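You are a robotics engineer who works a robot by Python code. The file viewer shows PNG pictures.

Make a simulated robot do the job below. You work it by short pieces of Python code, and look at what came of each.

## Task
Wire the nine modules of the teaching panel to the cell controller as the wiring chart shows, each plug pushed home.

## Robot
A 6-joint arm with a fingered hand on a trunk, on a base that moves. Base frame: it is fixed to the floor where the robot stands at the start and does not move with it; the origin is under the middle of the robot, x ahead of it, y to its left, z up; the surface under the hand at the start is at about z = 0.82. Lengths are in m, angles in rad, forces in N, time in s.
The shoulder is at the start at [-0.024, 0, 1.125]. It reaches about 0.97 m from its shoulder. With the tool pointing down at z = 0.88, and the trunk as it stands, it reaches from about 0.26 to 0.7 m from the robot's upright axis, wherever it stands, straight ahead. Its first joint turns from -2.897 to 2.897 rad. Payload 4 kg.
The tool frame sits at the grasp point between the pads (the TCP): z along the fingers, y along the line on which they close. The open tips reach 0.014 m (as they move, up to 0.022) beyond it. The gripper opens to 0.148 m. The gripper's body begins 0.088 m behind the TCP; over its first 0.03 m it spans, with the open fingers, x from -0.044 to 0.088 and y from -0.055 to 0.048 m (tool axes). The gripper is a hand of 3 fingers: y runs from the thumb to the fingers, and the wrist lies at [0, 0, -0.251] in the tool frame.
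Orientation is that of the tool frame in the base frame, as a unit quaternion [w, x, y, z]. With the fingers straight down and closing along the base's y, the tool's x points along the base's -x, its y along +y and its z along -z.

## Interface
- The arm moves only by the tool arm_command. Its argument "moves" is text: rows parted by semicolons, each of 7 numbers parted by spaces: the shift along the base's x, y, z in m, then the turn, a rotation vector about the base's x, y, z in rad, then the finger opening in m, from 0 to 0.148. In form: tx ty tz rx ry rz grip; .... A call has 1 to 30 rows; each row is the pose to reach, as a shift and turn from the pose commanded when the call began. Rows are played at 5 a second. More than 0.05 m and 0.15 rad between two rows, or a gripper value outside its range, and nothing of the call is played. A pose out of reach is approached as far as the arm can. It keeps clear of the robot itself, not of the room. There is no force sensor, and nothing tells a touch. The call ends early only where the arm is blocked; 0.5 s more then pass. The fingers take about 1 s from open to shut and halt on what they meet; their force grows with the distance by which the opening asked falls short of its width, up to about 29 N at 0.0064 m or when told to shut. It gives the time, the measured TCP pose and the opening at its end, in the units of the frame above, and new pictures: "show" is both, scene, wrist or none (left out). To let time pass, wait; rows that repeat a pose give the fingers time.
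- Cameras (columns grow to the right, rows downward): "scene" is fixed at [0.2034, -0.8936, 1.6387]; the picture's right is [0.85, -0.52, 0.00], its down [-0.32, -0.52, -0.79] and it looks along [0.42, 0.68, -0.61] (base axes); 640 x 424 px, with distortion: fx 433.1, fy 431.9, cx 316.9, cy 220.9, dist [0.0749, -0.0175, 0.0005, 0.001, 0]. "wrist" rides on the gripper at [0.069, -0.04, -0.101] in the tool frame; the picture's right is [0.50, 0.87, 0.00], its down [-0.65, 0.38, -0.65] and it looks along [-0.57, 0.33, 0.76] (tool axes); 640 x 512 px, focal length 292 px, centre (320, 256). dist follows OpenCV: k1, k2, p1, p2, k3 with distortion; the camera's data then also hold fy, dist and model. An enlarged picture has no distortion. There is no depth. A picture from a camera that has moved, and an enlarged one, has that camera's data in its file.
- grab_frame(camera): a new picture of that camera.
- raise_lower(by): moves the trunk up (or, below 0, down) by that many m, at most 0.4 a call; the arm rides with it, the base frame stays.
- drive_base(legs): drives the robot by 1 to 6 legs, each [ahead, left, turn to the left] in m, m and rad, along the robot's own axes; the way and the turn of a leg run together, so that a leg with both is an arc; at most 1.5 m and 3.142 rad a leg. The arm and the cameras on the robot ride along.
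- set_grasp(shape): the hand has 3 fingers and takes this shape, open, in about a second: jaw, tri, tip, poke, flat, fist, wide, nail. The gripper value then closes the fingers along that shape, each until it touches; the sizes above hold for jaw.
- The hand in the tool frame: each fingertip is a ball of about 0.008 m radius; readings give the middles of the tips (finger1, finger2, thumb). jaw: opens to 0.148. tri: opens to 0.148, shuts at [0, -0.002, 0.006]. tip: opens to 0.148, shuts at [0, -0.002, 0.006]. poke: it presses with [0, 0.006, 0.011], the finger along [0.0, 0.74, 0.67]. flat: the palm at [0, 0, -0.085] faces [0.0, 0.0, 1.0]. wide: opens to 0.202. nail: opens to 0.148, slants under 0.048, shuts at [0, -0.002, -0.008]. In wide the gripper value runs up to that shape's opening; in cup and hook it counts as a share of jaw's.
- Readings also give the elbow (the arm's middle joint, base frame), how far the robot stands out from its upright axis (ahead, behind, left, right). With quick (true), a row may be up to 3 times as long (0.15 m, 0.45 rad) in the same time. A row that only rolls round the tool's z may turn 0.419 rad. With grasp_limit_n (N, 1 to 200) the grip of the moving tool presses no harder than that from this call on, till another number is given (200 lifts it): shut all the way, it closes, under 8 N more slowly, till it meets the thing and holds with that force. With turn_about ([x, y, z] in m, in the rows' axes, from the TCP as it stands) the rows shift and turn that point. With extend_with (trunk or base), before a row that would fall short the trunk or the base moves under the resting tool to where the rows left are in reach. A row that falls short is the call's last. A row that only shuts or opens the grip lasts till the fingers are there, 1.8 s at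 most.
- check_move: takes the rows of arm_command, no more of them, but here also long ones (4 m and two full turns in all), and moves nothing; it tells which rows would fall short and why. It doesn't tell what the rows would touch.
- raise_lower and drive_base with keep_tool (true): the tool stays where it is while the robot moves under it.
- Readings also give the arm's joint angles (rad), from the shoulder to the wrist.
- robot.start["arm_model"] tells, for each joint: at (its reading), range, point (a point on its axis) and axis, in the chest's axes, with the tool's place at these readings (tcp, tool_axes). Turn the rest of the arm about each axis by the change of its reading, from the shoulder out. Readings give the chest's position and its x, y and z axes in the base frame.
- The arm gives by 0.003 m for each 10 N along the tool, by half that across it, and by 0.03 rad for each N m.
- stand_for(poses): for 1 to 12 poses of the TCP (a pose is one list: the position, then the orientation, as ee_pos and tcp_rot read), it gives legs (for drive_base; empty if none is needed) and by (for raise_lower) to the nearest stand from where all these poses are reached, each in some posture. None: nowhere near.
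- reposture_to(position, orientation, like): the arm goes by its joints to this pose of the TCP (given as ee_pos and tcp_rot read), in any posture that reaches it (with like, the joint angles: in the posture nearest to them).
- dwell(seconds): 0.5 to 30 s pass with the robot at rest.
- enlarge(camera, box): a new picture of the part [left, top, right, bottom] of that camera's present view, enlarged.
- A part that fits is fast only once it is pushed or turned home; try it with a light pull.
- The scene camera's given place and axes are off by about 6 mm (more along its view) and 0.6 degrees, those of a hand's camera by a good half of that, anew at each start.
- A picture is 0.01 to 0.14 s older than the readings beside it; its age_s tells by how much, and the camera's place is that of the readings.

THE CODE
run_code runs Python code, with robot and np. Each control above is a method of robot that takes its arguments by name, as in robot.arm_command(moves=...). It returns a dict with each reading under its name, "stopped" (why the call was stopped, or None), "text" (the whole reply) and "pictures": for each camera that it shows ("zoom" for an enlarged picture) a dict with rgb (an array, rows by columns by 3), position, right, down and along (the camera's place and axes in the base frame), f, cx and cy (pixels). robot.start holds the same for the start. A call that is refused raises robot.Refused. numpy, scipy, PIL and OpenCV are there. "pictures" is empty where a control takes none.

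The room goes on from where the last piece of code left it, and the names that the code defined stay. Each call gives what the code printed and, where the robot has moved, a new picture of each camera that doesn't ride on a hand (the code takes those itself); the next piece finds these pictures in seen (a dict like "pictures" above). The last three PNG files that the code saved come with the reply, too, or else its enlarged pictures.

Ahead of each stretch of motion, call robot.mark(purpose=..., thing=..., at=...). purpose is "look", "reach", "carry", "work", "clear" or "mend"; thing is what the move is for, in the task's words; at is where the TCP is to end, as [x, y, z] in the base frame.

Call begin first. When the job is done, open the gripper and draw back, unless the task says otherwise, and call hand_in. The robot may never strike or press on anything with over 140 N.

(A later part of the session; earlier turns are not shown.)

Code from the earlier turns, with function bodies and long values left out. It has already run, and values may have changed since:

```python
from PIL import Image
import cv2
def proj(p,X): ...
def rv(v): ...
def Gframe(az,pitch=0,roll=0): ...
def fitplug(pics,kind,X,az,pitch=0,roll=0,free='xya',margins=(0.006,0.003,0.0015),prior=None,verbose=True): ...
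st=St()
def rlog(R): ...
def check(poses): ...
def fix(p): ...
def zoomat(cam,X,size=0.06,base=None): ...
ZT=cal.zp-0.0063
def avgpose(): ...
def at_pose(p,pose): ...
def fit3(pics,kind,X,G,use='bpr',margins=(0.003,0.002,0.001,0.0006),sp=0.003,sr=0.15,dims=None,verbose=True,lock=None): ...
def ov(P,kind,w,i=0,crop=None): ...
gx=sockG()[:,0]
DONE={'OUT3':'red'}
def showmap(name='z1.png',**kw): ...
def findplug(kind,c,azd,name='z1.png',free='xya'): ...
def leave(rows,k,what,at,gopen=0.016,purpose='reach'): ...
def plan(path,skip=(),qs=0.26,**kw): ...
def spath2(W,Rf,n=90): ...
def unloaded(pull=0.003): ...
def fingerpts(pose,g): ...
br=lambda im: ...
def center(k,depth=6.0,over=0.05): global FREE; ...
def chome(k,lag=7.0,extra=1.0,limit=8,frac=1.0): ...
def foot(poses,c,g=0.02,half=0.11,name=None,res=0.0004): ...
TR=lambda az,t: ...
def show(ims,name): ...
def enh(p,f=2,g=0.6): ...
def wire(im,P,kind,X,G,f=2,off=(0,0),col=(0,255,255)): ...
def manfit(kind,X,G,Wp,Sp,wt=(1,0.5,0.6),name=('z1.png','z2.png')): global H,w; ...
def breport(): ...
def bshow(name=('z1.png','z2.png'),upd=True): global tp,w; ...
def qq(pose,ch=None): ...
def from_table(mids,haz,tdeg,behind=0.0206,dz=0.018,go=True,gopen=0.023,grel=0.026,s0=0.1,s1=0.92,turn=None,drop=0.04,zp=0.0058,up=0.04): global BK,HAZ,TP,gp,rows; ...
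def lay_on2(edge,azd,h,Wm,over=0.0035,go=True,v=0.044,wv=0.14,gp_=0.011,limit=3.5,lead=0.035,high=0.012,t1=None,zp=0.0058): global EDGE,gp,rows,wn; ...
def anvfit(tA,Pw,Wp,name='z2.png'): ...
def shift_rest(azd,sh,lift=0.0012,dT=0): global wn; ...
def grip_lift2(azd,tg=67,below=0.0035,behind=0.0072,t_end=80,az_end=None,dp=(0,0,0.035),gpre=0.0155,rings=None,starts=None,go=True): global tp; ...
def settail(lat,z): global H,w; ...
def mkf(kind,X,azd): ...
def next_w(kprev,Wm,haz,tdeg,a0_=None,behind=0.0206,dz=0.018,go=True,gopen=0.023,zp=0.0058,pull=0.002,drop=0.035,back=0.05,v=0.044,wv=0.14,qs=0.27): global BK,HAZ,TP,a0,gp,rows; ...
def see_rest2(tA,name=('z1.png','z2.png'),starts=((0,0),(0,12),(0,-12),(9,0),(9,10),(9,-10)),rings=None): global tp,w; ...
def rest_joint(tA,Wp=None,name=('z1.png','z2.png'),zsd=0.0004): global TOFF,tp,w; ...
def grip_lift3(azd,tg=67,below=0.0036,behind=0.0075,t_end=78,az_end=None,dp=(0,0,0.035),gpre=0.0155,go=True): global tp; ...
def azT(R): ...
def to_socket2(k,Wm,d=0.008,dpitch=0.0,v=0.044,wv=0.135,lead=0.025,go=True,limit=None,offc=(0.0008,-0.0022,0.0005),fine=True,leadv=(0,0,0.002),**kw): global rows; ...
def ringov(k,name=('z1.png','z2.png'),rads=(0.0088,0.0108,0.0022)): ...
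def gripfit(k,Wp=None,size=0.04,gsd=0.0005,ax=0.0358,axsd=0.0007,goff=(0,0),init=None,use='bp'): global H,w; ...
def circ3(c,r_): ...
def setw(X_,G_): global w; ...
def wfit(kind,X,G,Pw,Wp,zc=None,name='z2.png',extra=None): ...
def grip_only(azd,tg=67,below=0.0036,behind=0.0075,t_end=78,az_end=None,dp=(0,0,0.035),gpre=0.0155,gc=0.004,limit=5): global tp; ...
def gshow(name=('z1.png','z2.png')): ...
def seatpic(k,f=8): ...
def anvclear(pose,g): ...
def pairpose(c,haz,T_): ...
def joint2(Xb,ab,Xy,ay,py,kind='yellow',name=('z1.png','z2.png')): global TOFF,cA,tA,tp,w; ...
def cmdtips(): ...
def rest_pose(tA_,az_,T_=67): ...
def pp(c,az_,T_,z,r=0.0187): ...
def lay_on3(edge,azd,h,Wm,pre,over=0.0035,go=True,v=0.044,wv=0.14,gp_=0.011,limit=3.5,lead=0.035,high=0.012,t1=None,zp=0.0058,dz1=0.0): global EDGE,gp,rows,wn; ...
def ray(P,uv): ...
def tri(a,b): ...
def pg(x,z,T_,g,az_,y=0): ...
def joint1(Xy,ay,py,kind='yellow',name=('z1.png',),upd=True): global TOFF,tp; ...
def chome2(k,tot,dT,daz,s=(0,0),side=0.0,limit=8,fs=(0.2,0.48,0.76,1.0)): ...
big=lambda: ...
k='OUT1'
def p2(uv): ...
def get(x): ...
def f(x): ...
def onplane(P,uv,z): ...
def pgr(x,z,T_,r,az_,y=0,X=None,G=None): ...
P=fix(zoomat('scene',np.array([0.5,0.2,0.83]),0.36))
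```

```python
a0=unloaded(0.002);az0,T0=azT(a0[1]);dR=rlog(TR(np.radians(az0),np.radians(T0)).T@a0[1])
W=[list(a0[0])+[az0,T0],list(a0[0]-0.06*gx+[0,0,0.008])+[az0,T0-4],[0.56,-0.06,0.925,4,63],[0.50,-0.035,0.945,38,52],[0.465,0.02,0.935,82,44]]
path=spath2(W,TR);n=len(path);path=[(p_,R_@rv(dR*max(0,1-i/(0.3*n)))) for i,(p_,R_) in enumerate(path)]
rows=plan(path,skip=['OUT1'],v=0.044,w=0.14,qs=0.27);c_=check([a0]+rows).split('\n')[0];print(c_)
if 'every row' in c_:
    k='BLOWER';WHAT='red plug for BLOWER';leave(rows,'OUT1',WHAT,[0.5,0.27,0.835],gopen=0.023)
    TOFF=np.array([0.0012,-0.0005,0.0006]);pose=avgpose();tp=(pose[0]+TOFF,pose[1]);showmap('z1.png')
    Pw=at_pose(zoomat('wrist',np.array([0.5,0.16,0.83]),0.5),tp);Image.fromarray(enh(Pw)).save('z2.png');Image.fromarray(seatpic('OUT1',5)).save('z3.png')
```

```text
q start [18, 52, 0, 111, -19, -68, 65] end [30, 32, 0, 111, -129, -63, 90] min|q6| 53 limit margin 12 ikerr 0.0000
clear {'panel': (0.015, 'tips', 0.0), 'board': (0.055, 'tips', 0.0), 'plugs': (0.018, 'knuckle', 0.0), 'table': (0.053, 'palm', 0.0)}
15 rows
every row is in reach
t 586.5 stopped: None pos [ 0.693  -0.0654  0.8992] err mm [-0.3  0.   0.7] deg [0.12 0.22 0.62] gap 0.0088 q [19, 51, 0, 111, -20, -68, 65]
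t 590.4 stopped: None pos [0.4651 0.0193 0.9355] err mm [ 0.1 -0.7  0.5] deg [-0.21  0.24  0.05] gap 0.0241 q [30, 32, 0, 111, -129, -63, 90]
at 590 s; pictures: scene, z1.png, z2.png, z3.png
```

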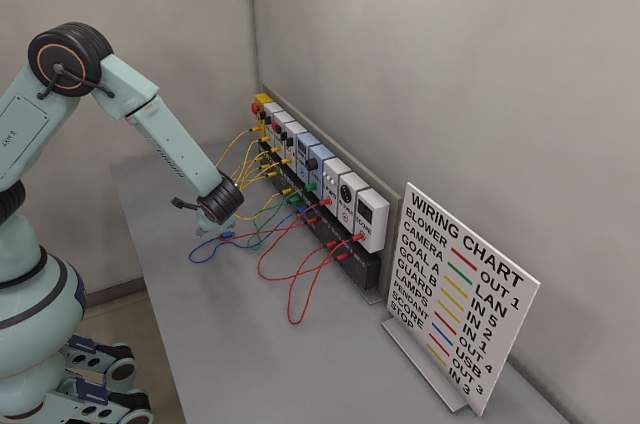

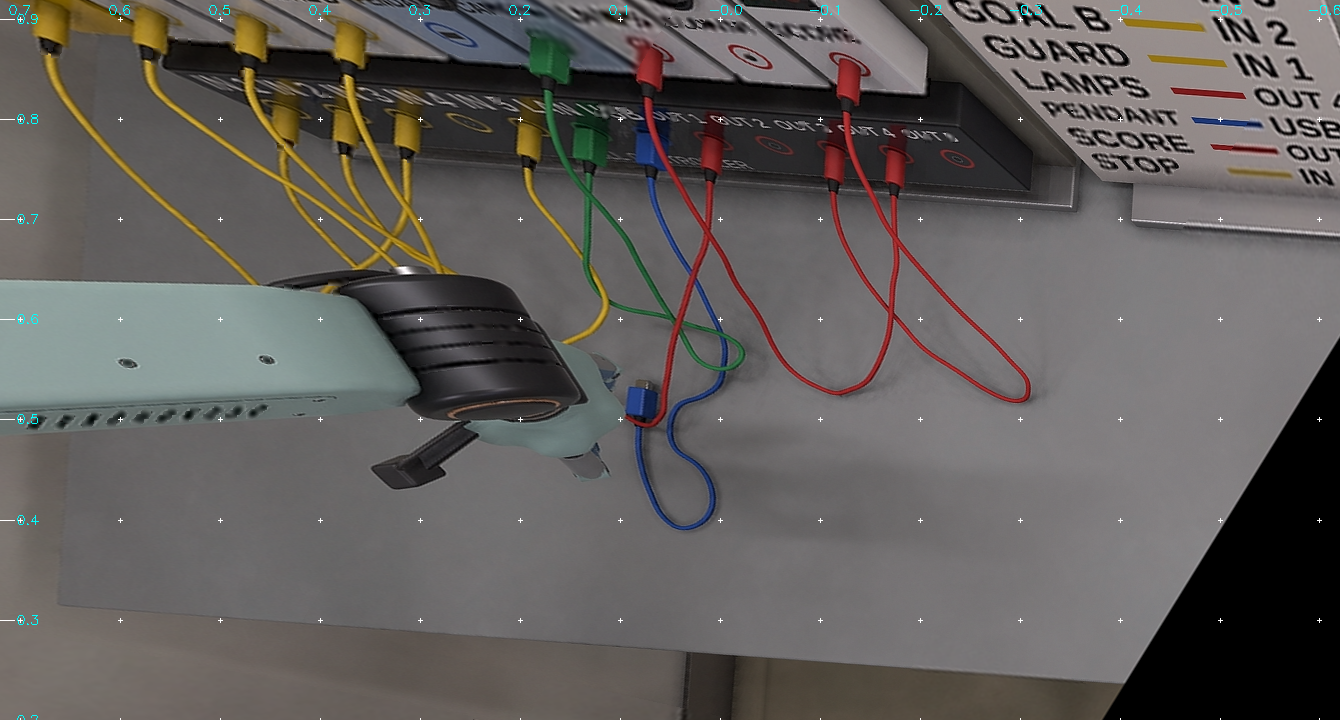

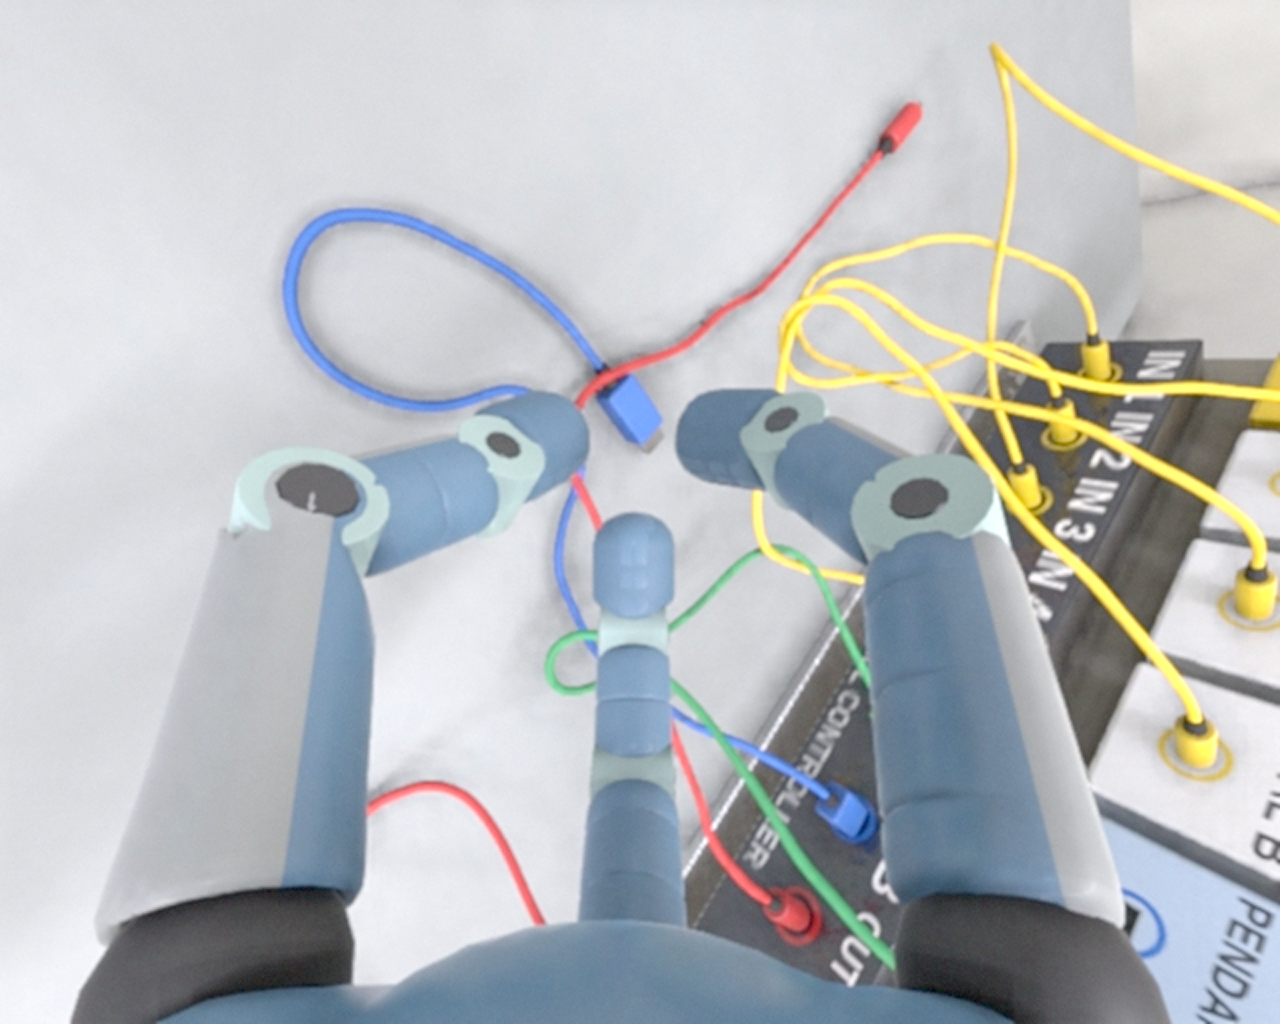

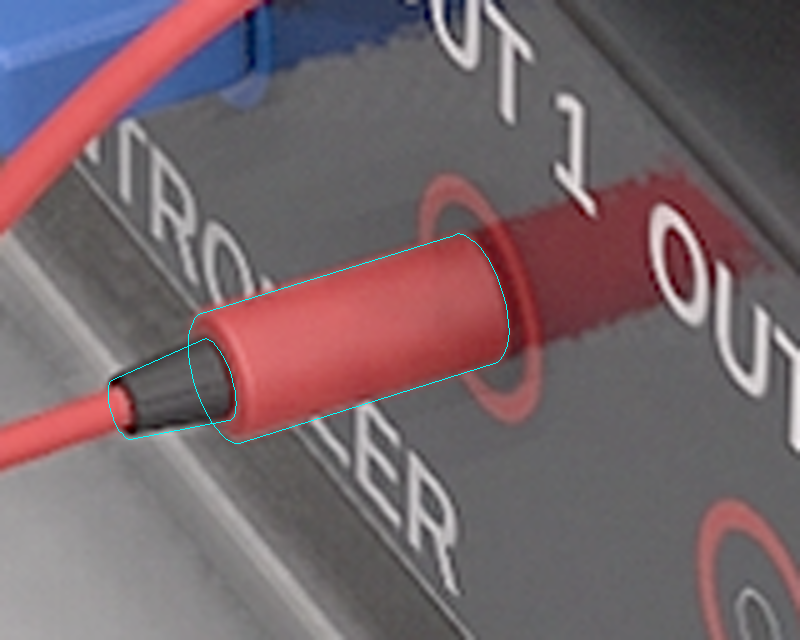

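```python
fr=onplane(Pw,np.array([918,106])/2,ZT+0.0064);tl=onplane(Pw,np.array([884,152])/2,ZT+0.0064);d_=fr-tl;ay=np.arctan2(d_[1],d_[0]);print(fr,tl,np.degrees(ay))
for uv in((820,222),(760,290),(725,307),(685,343),(640,362)): print(np.round(onplane(Pw,np.array(uv)/2,ZT+0.003),3))
Pz=at_pose(zoomat('wrist',(fr+tl)/2,0.08),tp);f_=fitplug([Pz],'red',tl+0.04*Gframe(ay)[:,0],ay,margins=(0.006,0.003,0.0015),verbose=False);f_=fit3([Pz],'red',f_['X'],f_['G'],use='br',margins=(0.0015,0.001),lock=[2,3,4]);f_['kind']='red';R3b=f_
tA=findplug('blue',[0.517,0.078],-3,name='z2.png');cA=tA['X']-0.0139*tA['G'][:,0];print(cA)
Pb=at_pose(zoomat('wrist',cA,0.14),tp);Image.fromarray(wire(enh(Pb),Pb,'blue',tA['X'],tA['G'])).save('z3.png');show([ov(Pz,'red',f_,0)],'z1.png')
```

```text
[0.5543 0.3337 0.8273] [0.5528 0.2931 0.8273] 87.86967203474889
[0.547 0.231 0.824]
[0.54  0.175 0.824]
[0.529 0.152 0.824]
[0.522 0.123 0.824]
[0.509 0.099 0.824]
red front [0.5538 0.3264 0.8273] az 85.7 pitch -0.0 roll -0.0 res 0.05 [[170, 0, 19, 0]] sd mm [0.11 0.05 0.01] deg [0.  0.  0.1] {}
blue front [0.5314 0.077  0.8274] az -6.3 pitch 0.0 roll -0.0 res 0.20 [[90, 0, 12, 0]] sd mm [0.12 0.23 0.01] deg [0.  0.  0.6] {}
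[0.5176 0.0785 0.8274]
at 590 s; pictures: z2.png, z3.png, z1.png
```

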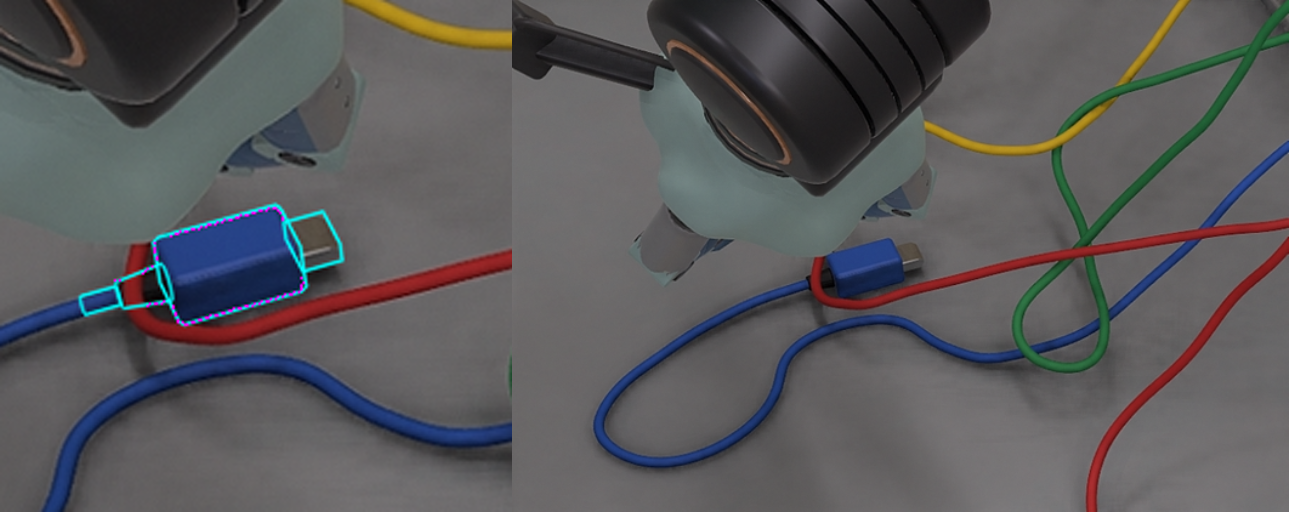

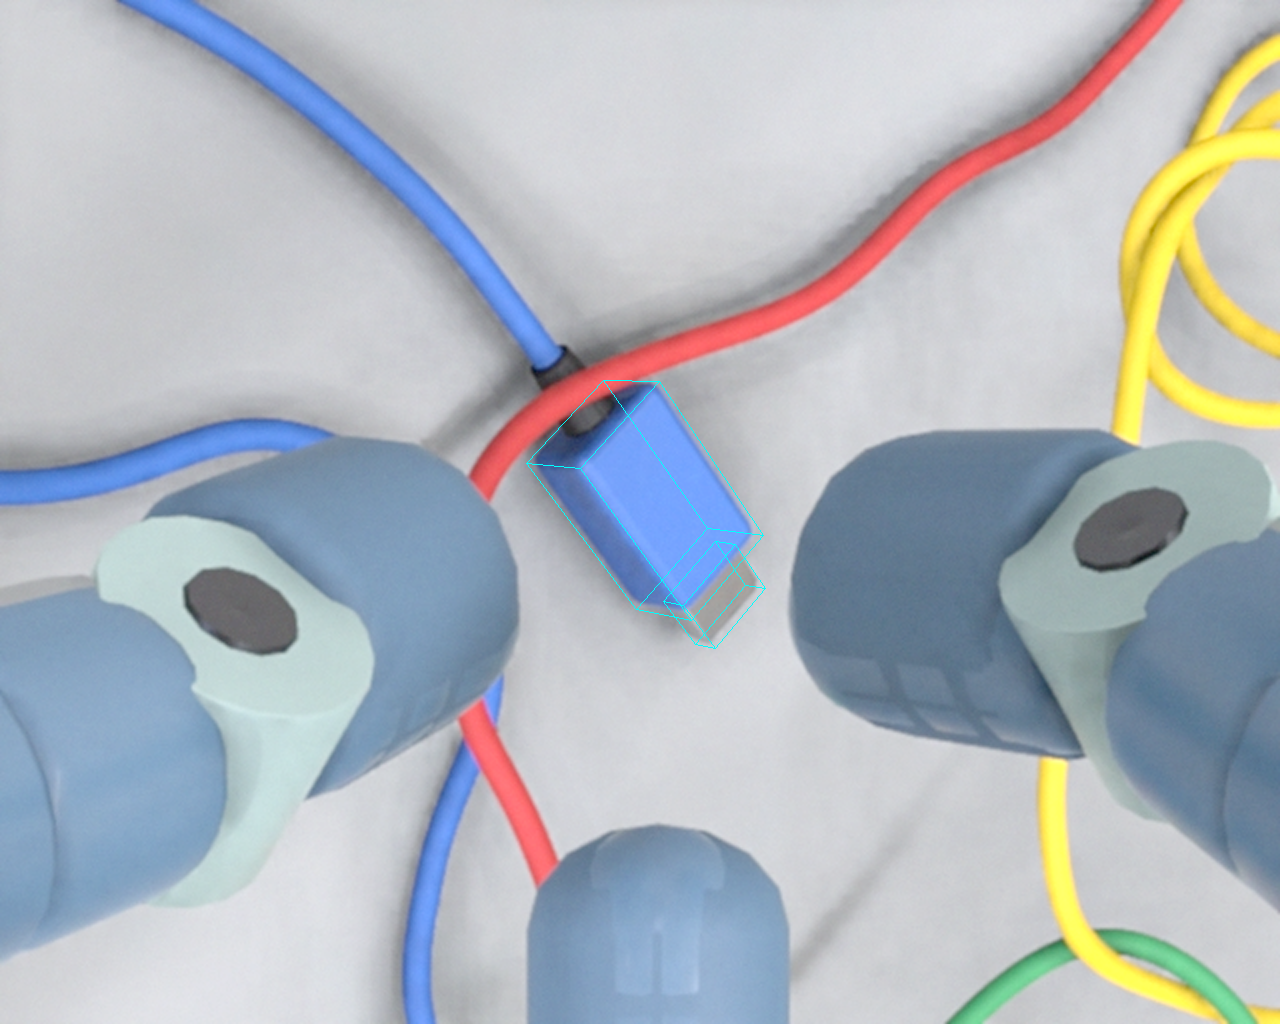

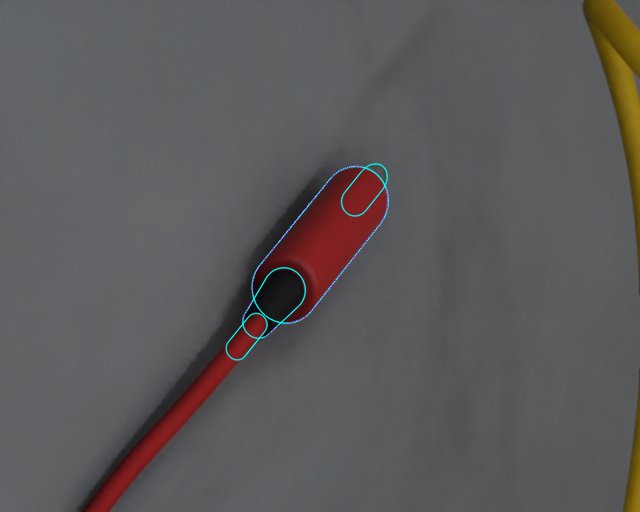

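```python
def cmask(P,kind):
    a=np.asarray(P['rgb']).astype(float)+8;r_,g_,b_=a[...,0],a[...,1],a[...,2]
    return {'red':(r_>1.7*g_)&(r_>1.6*b_),'green':(g_>1.35*r_)&(g_>1.12*b_),'blue':(b_>1.9*r_)&(b_>1.4*g_),'yellow':(r_>2*b_)&(g_>1.6*b_)}[kind].astype(np.uint8)
def ridge(m,step=6):
    d=cv2.distanceTransform(m,cv2.DIST_L2,5);ys,xs=np.nonzero((d>=cv2.dilate(d,np.ones((3,3)))-0.35)&(d>1.2));out=[]
    for i in np.argsort(-d[ys,xs]):
        if all(abs(xs[i]-a)+abs(ys[i]-b)>step for a,b in out): out.append((xs[i],ys[i]))
    return np.array(out)+0.5
def cable3(Ps,Pw,kind,step=10):
    dw=cv2.distanceTransform(cmask(Pw,kind),cv2.DIST_L2,5);res=[]
    for uv in ridge(cmask(Ps,kind),step):
        hs=np.arange(0.001,0.13,0.0005);Q=np.array([onplane(Ps,uv,ZT+h) for h in hs]);p=proj(Pw,Q).astype(int);ok=(p[:,0]>0)&(p[:,0]<dw.shape[1])&(p[:,1]>0)&(p[:,1]<dw.shape[0]);v=np.zeros(len(hs));v[ok]=dw[p[ok,1],p[ok,0]]
        c=[i for i in range(1,len(hs)-1) if v[i]>1.5 and v[i]>=v[max(0,i-8):i+9].max() and v[i]>v[i-1]]
        res.append((onplane(Ps,uv,ZT),[Q[i] for i in c]))
    return res
Ps=fix(zoomat('scene',np.array([0.53,0.06,0.83])));Pb=at_pose(zoomat('wrist',np.array([0.53,0.04,0.84]),0.2),tp)
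for a_,c in sorted(cable3(Ps,Pb,'red',14),key=lambda o:o[0][0]): print(np.round(a_[:2],3),[np.round(q-[0,0,ZT],3).tolist() for q in c])
Image.fromarray(enh(Ps)).save('z1.png');Image.fromarray(enh(Pb)).save('z2.png')
```

```text
[0.498 0.085] [[0.494, 0.07, 0.012]]
[0.5   0.073] []
[0.504 0.098] [[0.5, 0.085, 0.011]]
[0.507 0.067] []
[0.514 0.064] [[0.505, 0.035, 0.025]]
[0.525 0.064] [[0.514, 0.03, 0.029]]
[0.533 0.063] [[0.52, 0.026, 0.031]]
[ 0.533 -0.097] []
[ 0.54  -0.082] []
[0.543 0.061] []
[ 0.548 -0.07 ] []
[0.551 0.06 ] []
[ 0.554 -0.063] []
[0.561 0.058] []
[ 0.564 -0.055] []
[0.57  0.057] []
[ 0.573 -0.049] []
[0.577 0.055] []
[ 0.58  -0.045] []
[0.584 0.054] []
[ 0.586 -0.042] []
[ 0.591 -0.039] []
[0.592 0.052] []
[ 0.598 -0.036] []
[0.599 0.05 ] []
[0.605 0.048] []
[ 0.606 -0.032] []
[ 0.612 -0.029] []
[0.612 0.046] []
[0.618 0.044] []
[ 0.62  -0.023] []
[ 0.627 -0.017] []
[0.63 0.04] []
[ 0.635 -0.012] []
[0.64  0.037] []
[ 0.642 -0.008] []
[0.649 0.034] []
[ 0.651 -0.003] [[0.639, -0.028, 0.022]]
[0.656 0.032] []
[0.661 0.001] []
[0.666 0.028] []
[0.669 0.005] []
[0.676 0.023] []
[0.68  0.012] []
[0.687 0.019] []
at 590 s; pictures: z1.png, z2.png
```

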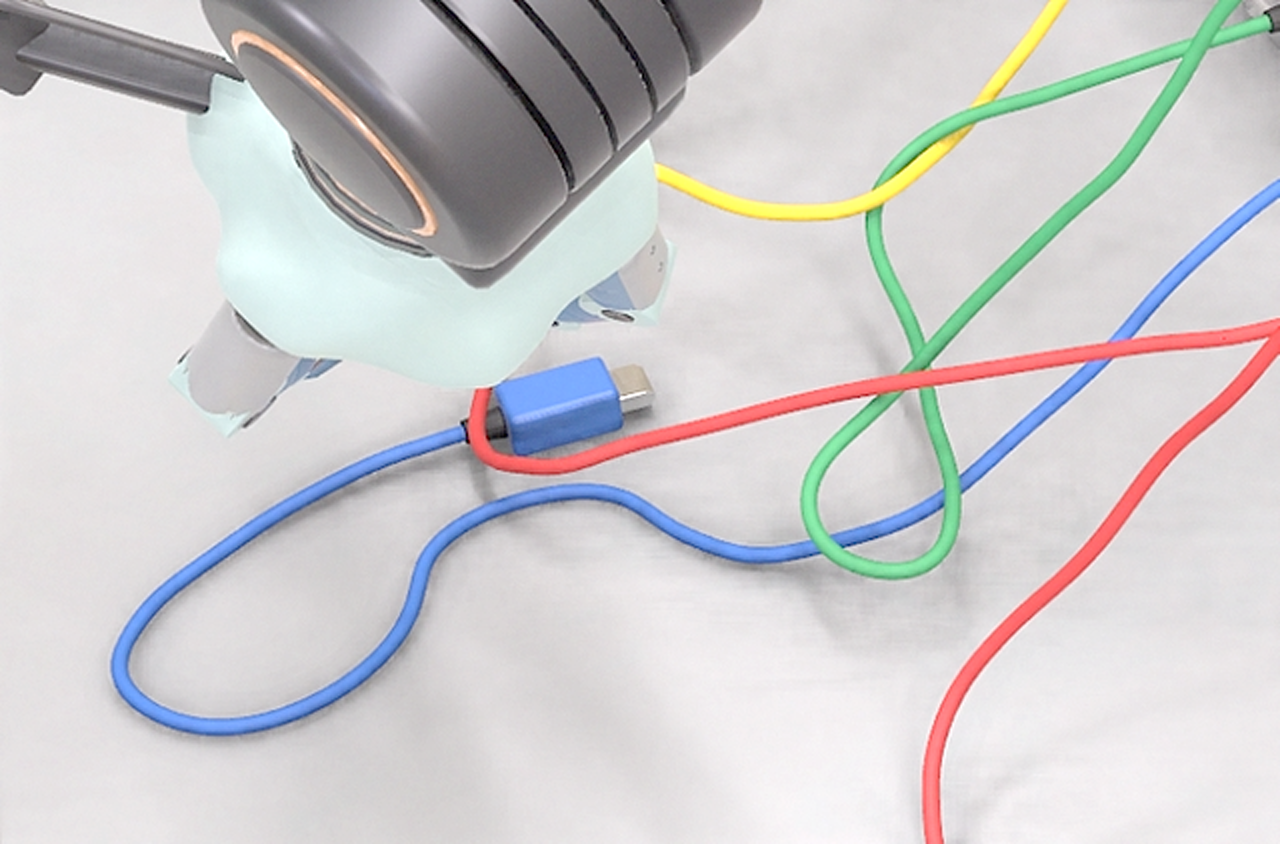

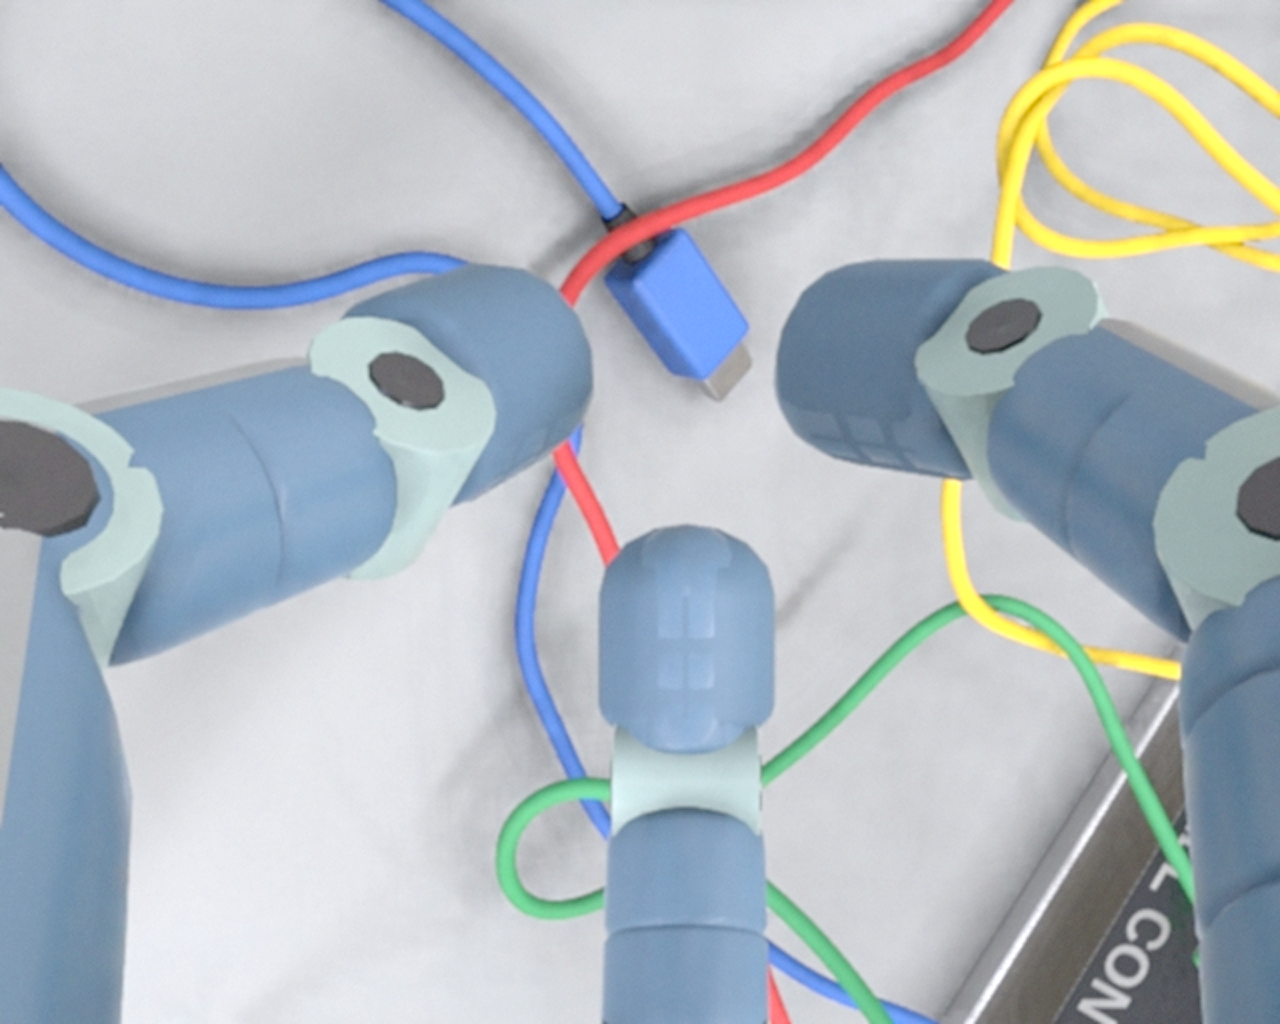

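```python
import inspect
pw=robot.grab_frame(camera='wrist')['pictures']['wrist'];ps=robot.grab_frame(camera='scene')['pictures']['scene']
Image.fromarray(cv2.resize(pw['rgb'],(1280,1024),interpolation=cv2.INTER_CUBIC)).save('z1.png')
Image.fromarray(cv2.resize(ps['rgb'],(1280,848),interpolation=cv2.INTER_CUBIC)).save('z2.png')
```

```text
at 590 s; pictures: z1.png, z2.png
```

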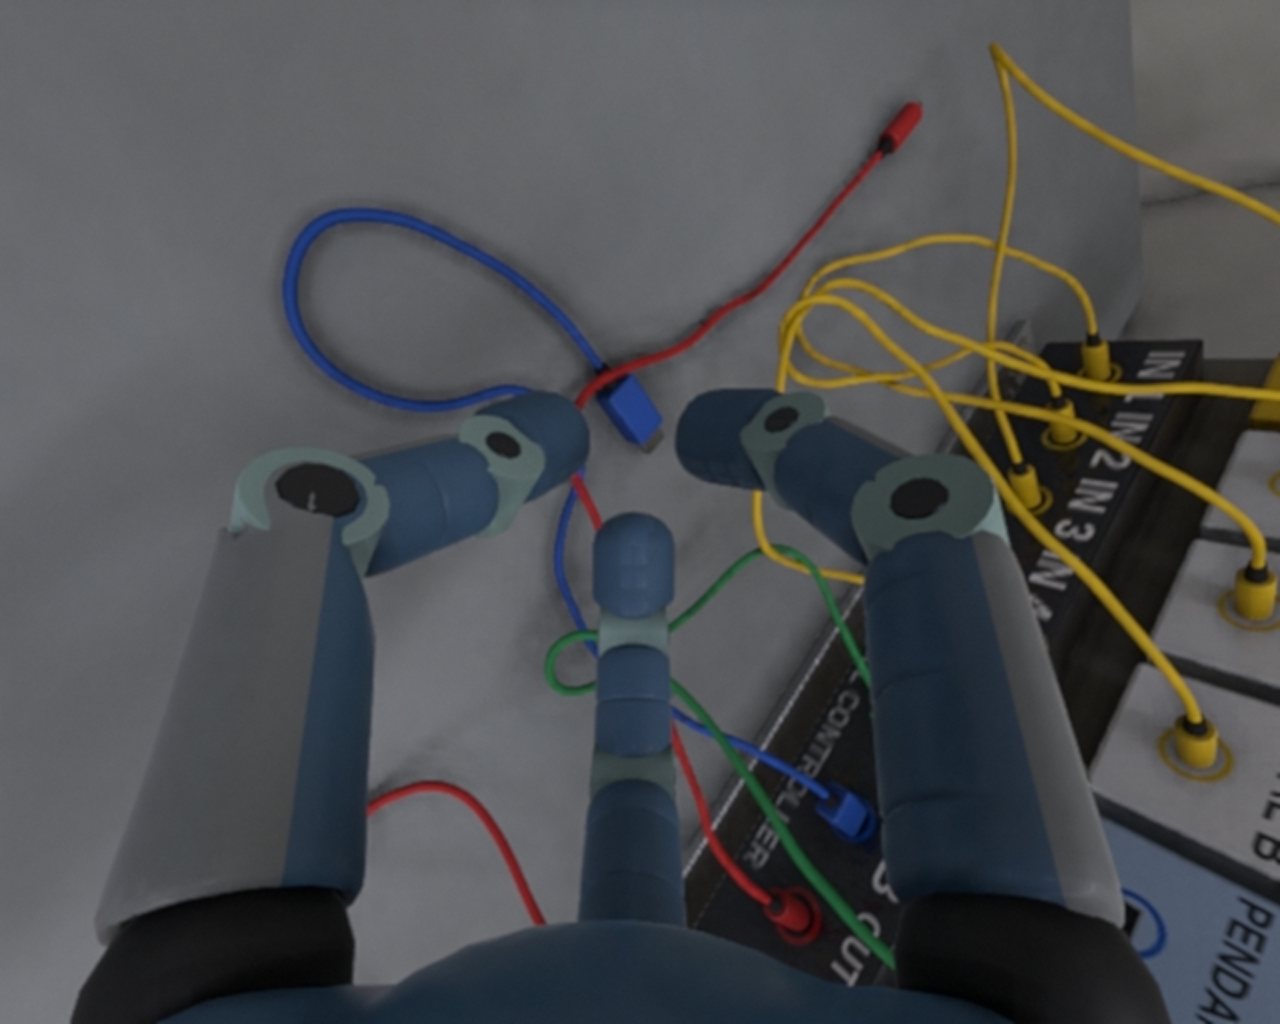

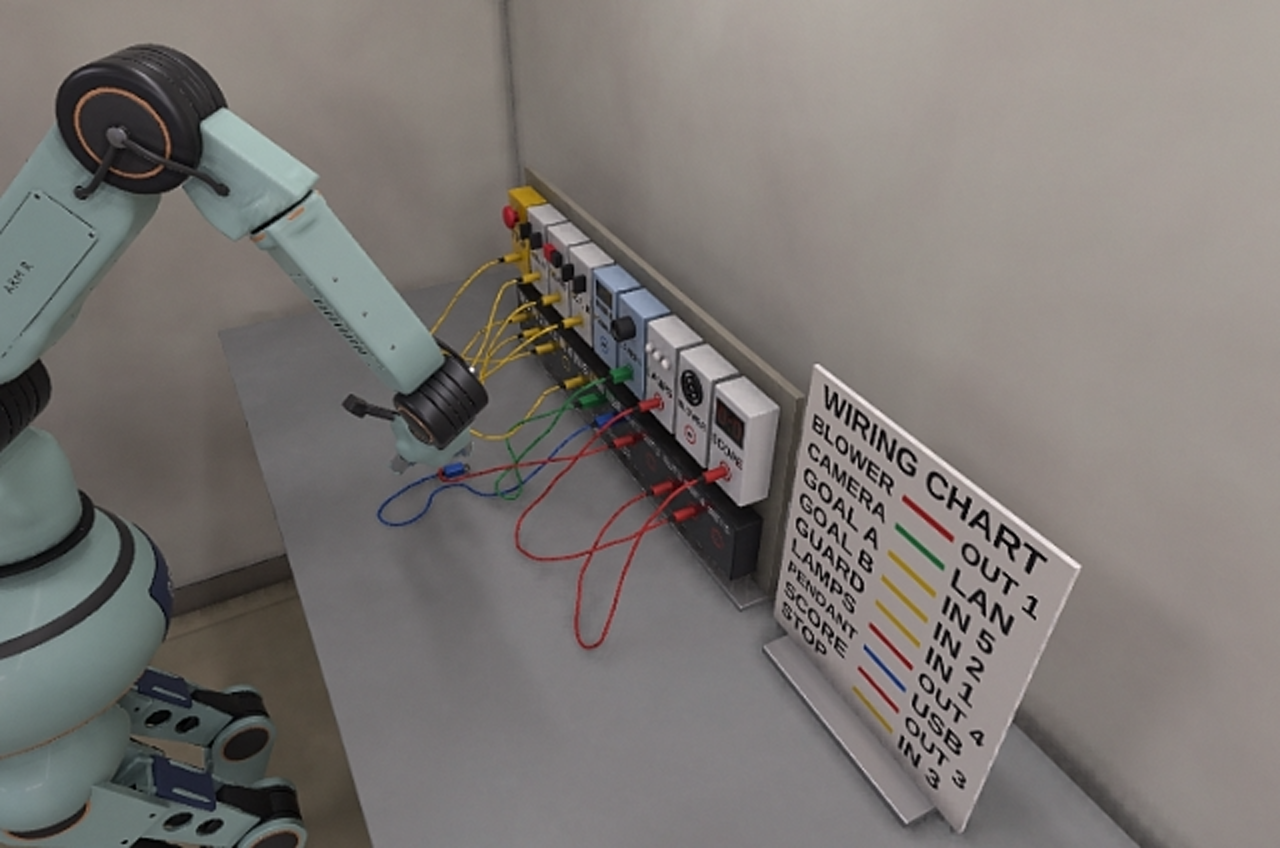

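```python
im=foot([],(0.53,0.12),half=0.26,res=0.0005,name='z1.png')
print(st.p,azT(st.R),st.g,st.r['fingertips'])
```

```text
[0.465 0.02  0.935] (np.float64(82.00000000000001), np.float64(44.00000000000001)) 0.023 [[0.0172, 0.0095, 0.0058], [-0.0169, 0.0087, 0.0055], [0.0004, -0.0203, 0.0056]]
at 590 s; pictures: z1.png
```

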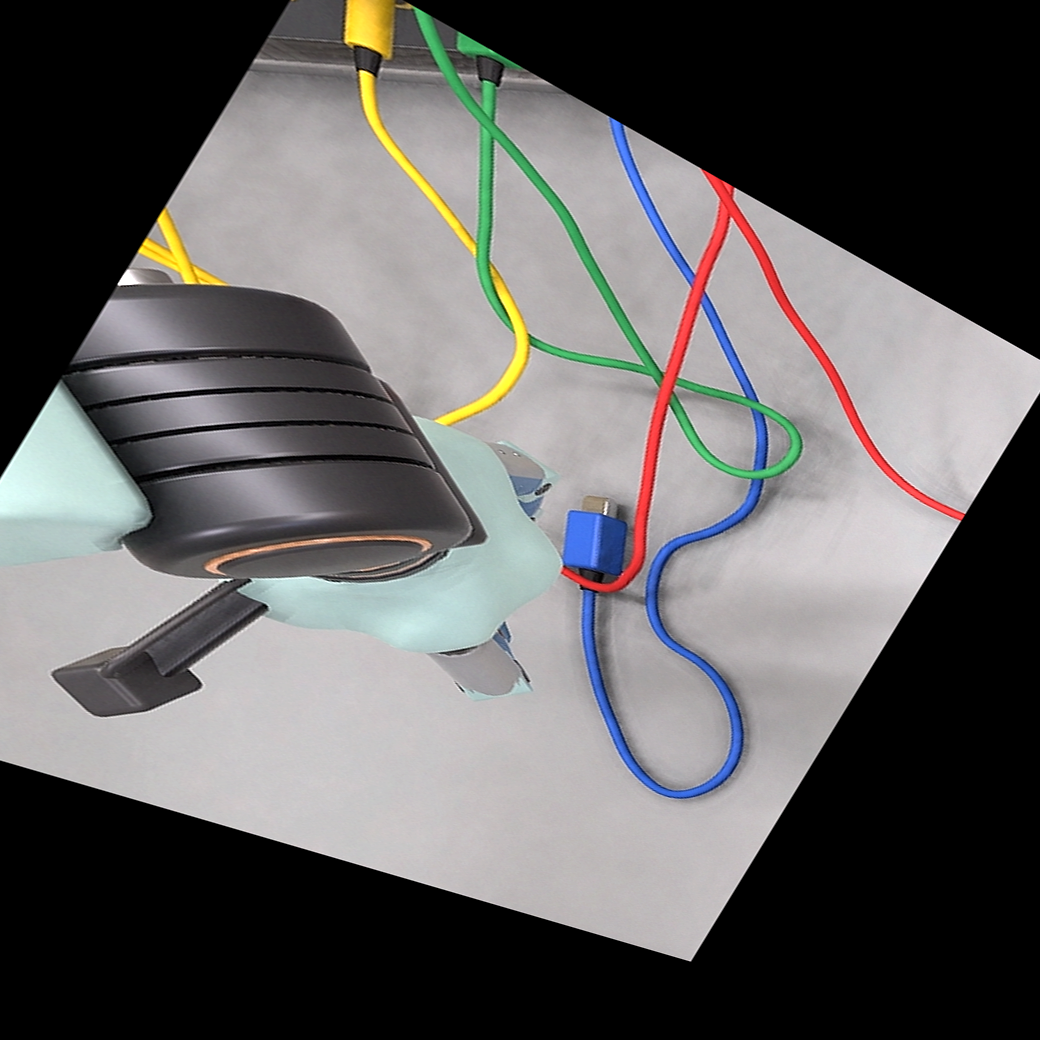

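```python
c0=np.array([0.50,0.05,ZT+0.02])
Pw=at_pose(zoomat('wrist',c0,0.22),tp);Ps=fix(zoomat('scene',c0))
res=cable3(Ps,Pw,'red',8)
for a_,b_ in res:
    if 0.45<a_[0]<0.72 and -0.03<a_[1]<0.2: print(np.round(a_[:2],3),[np.round([q[0],q[1],(q[2]-ZT)],4).tolist() for q in b_])
Image.fromarray(enh(Pw)).save('z1.png');Image.fromarray(enh(Ps)).save('z2.png')
```

```text
[0.498 0.085] [[0.4939, 0.0706, 0.012]]
[0.499 0.09 ] [[0.4947, 0.0749, 0.013]]
[ 0.642 -0.008] []
[0.508 0.066] []
[0.502 0.095] [[0.4983, 0.0818, 0.011]]
[ 0.628 -0.017] []
[ 0.621 -0.022] []
[0.504 0.07 ] []
[0.497 0.079] [[0.4924, 0.0626, 0.014]]
[0.66 0.03] []
[0.524 0.064] [[0.5127, 0.0309, 0.0285]]
[0.53  0.063] [[0.5182, 0.0275, 0.031]]
[0.5   0.073] [[0.4999, 0.0709, 0.0015]]
[0.516 0.064] [[0.5061, 0.034, 0.026]]
[ 0.637 -0.011] []
[0.612 0.046] []
[0.519 0.064] [[0.5094, 0.0331, 0.0265]]
[ 0.616 -0.026] []
[ 0.633 -0.013] []
[ 0.612 -0.028] []
[ 0.624 -0.02 ] []
[0.656 0.032] []
[0.566 0.058] []
[0.575 0.056] []
[0.57  0.057] []
[0.582 0.055] []
[0.586 0.054] []
[0.592 0.052] []
[0.558 0.059] []
[0.555 0.059] []
[0.512 0.065] []
[0.562 0.058] []
[0.601 0.049] []
[0.605 0.048] []
[0.547 0.06 ] []
[0.551 0.06 ] []
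[0.618 0.044] []
[0.633 0.039] []
[0.627 0.041] []
[0.538 0.062] []
[0.543 0.061] []
[0.534 0.063] [[0.5222, 0.0274, 0.0305]]
[0.639 0.037] []
[0.596 0.052] []
[0.623 0.041] []
[0.651 0.034] []
[0.644 0.035] []
[0.648 0.034] []
[0.505 0.101] [[0.5011, 0.0874, 0.011], [0.4831, 0.0265, 0.0615]]
at 590 s; pictures: z1.png, z2.png
```

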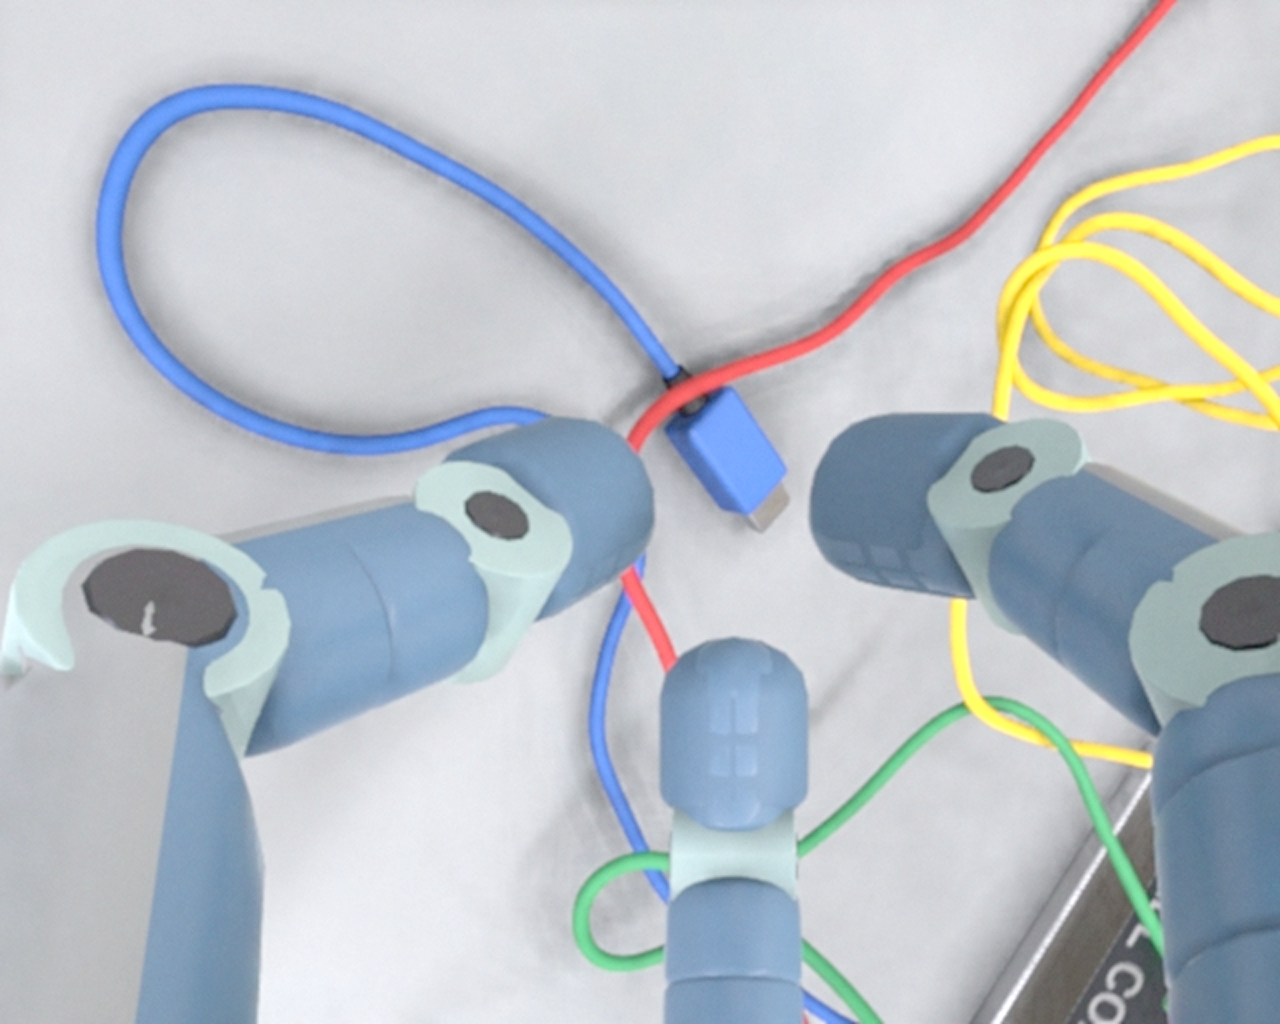

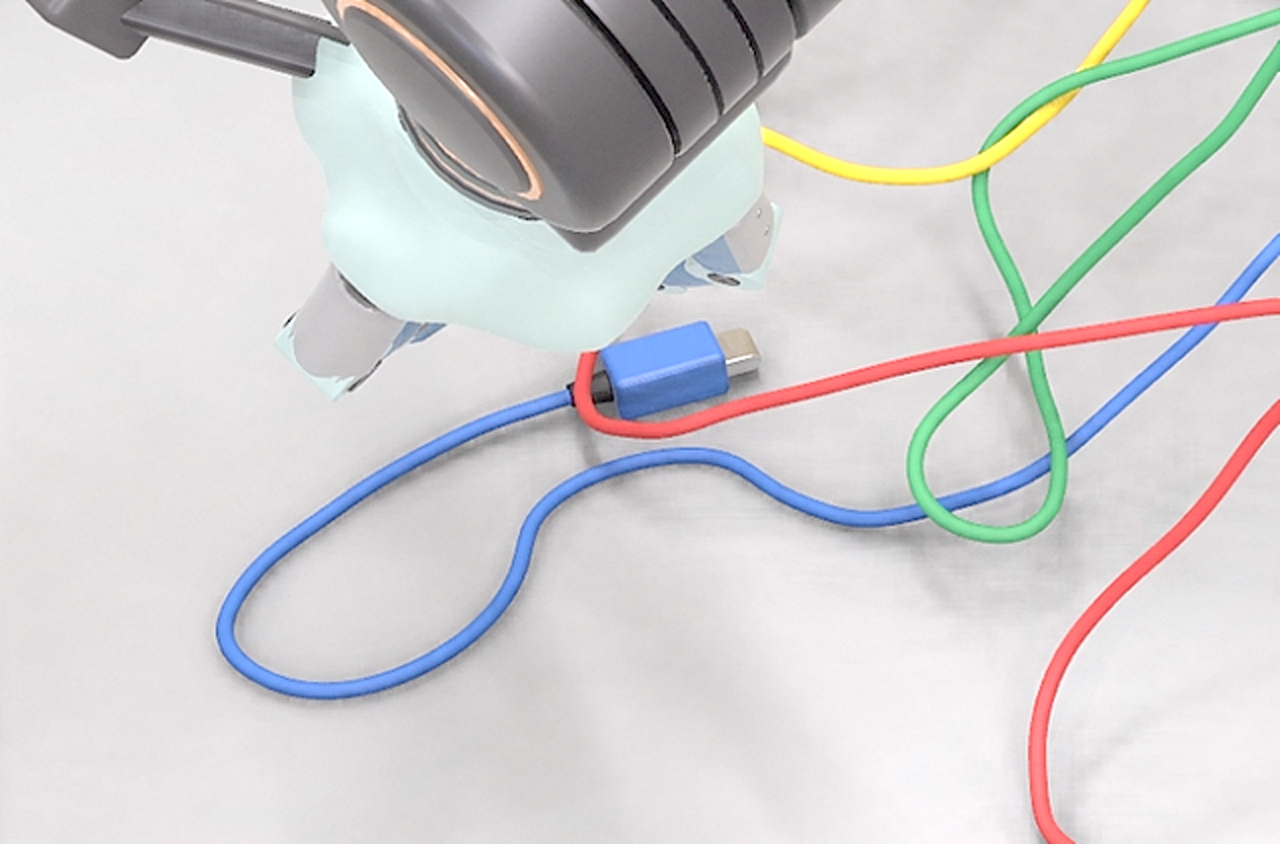

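```python
from scipy.interpolate import CubicSpline
CP=np.array([[0.529,0.152,0.002],[0.509,0.099,0.007],[0.4983,0.0818,0.011],[0.4939,0.0706,0.0125],[0.4924,0.0626,0.0145],[0.4935,0.052,0.018],[0.4985,0.0415,0.022],[0.5061,0.034,0.026],[0.5182,0.0278,0.0305],[0.56,0.006,0.043],[0.62,-0.028,0.058],[0.69,-0.065,0.075]])+[0,0,ZT]
# check the interpolated points against the scene picture
o=enh(Ps).copy();o2=enh(Pw).copy()
for q in CP:
    cv2.circle(o,tuple((proj(Ps,q)*2).astype(int)),4,(0,255,255),1);cv2.circle(o2,tuple((proj(Pw,q)*2).astype(int)),4,(0,255,0),1)
Image.fromarray(o).save('z2.png');Image.fromarray(o2).save('z1.png')
d=np.r_[0,np.cumsum(np.linalg.norm(np.diff(CP,axis=0),axis=1))];CC=CubicSpline(d,CP)(np.linspace(0,d[-1],300))
for c in(CP[5],(CP[5]+CP[6])/2,CP[6]):
  for az_ in(95,105,115,125):
    ps_=pairpose(c-[0,0,0.003],az_,45);out=[]
    for F in fingerpts(ps_,0.02):
        # swept along the way down
        out.append(min(np.min(np.linalg.norm(CC[:,None]-(F+[0,0,dz_])[None],axis=2)) for dz_ in np.arange(0,0.04,0.002))-0.0105)
    print(np.round(c,3),az_,np.round(np.array(out)*1000,1),anvclear(ps_,0.02),qq(ps_))
```

```text
[0.494 0.052 0.839] 95 [10.1 -9.3  5.2] [15.5 10.3 25.3] [([23, 47, 99, 48, 63, -95], 48), ([23, 47, 99, -132, -63, 85], 31)]
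[0.494 0.052 0.839] 105 [10.3 -2.4  5.3] [17.2  7.7 26.7] [([21, 49, 93, 41, 68, -95], 46), ([21, 49, 93, -139, -68, 85], 24)]
[0.494 0.052 0.839] 115 [10.8  5.   5. ] [19.1  5.2 27.8] [([19, 52, 87, 34, 73, -97], 41), ([19, 52, 87, -146, -73, 83], 18)]
[0.494 0.052 0.839] 125 [11.4  4.   4.5] [21.2  2.9 28.7] [([17, 54, 82, -152, -78, 81], 12), ([17, 54, 82, 28, 78, -99], 37)]
[0.496 0.047 0.841] 95 [10.6 -9.7  4.2] [17.1 15.4 27.4] [([23, 47, 98, 47, 64, -94], 49), ([23, 47, 98, -133, -64, 86], 31)]
[0.496 0.047 0.841] 105 [10.4 -5.8  4.7] [18.5 12.8 29.2] [([22, 50, 92, 40, 69, -95], 46), ([22, 50, 92, -140, -69, 85], 24)]
[0.496 0.047 0.841] 115 [10.5  4.8  4.8] [20.3 10.3 30.6] [([20, 52, 86, 34, 74, -96], 40), ([20, 52, 86, -146, -74, 84], 17)]
[0.496 0.047 0.841] 125 [10.8  5.6  4.5] [22.3  8.1 31.9] [([17, 54, 81, -152, -79, 81], 12), ([17, 54, 81, 28, 79, -99], 36)]
[0.498 0.042 0.843] 95 [11.  -9.2  4. ] [20.  20.7 30.4] [([24, 47, 97, 47, 65, -94], 49), ([24, 47, 97, -133, -65, 86], 30)]
[0.498 0.042 0.843] 105 [10.6 -9.1  4.7] [21.1 18.  32.4] [([22, 50, 91, 40, 70, -95], 45), ([22, 50, 91, -140, -70, 85], 23)]
[0.498 0.042 0.843] 115 [10.4  1.5  5.2] [22.7 15.6 34.2] [([20, 52, 85, 34, 75, -96], 40), ([20, 52, 85, -146, -75, 84], 17)]
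[0.498 0.042 0.843] 125 [10.5  5.2  5.3] [24.6 13.4 35.7] [([18, 54, 80, -152, -80, 81], 11), ([18, 54, 80, 28, 80, -99], 35)]
at 590 s; pictures: z2.png, z1.png
```

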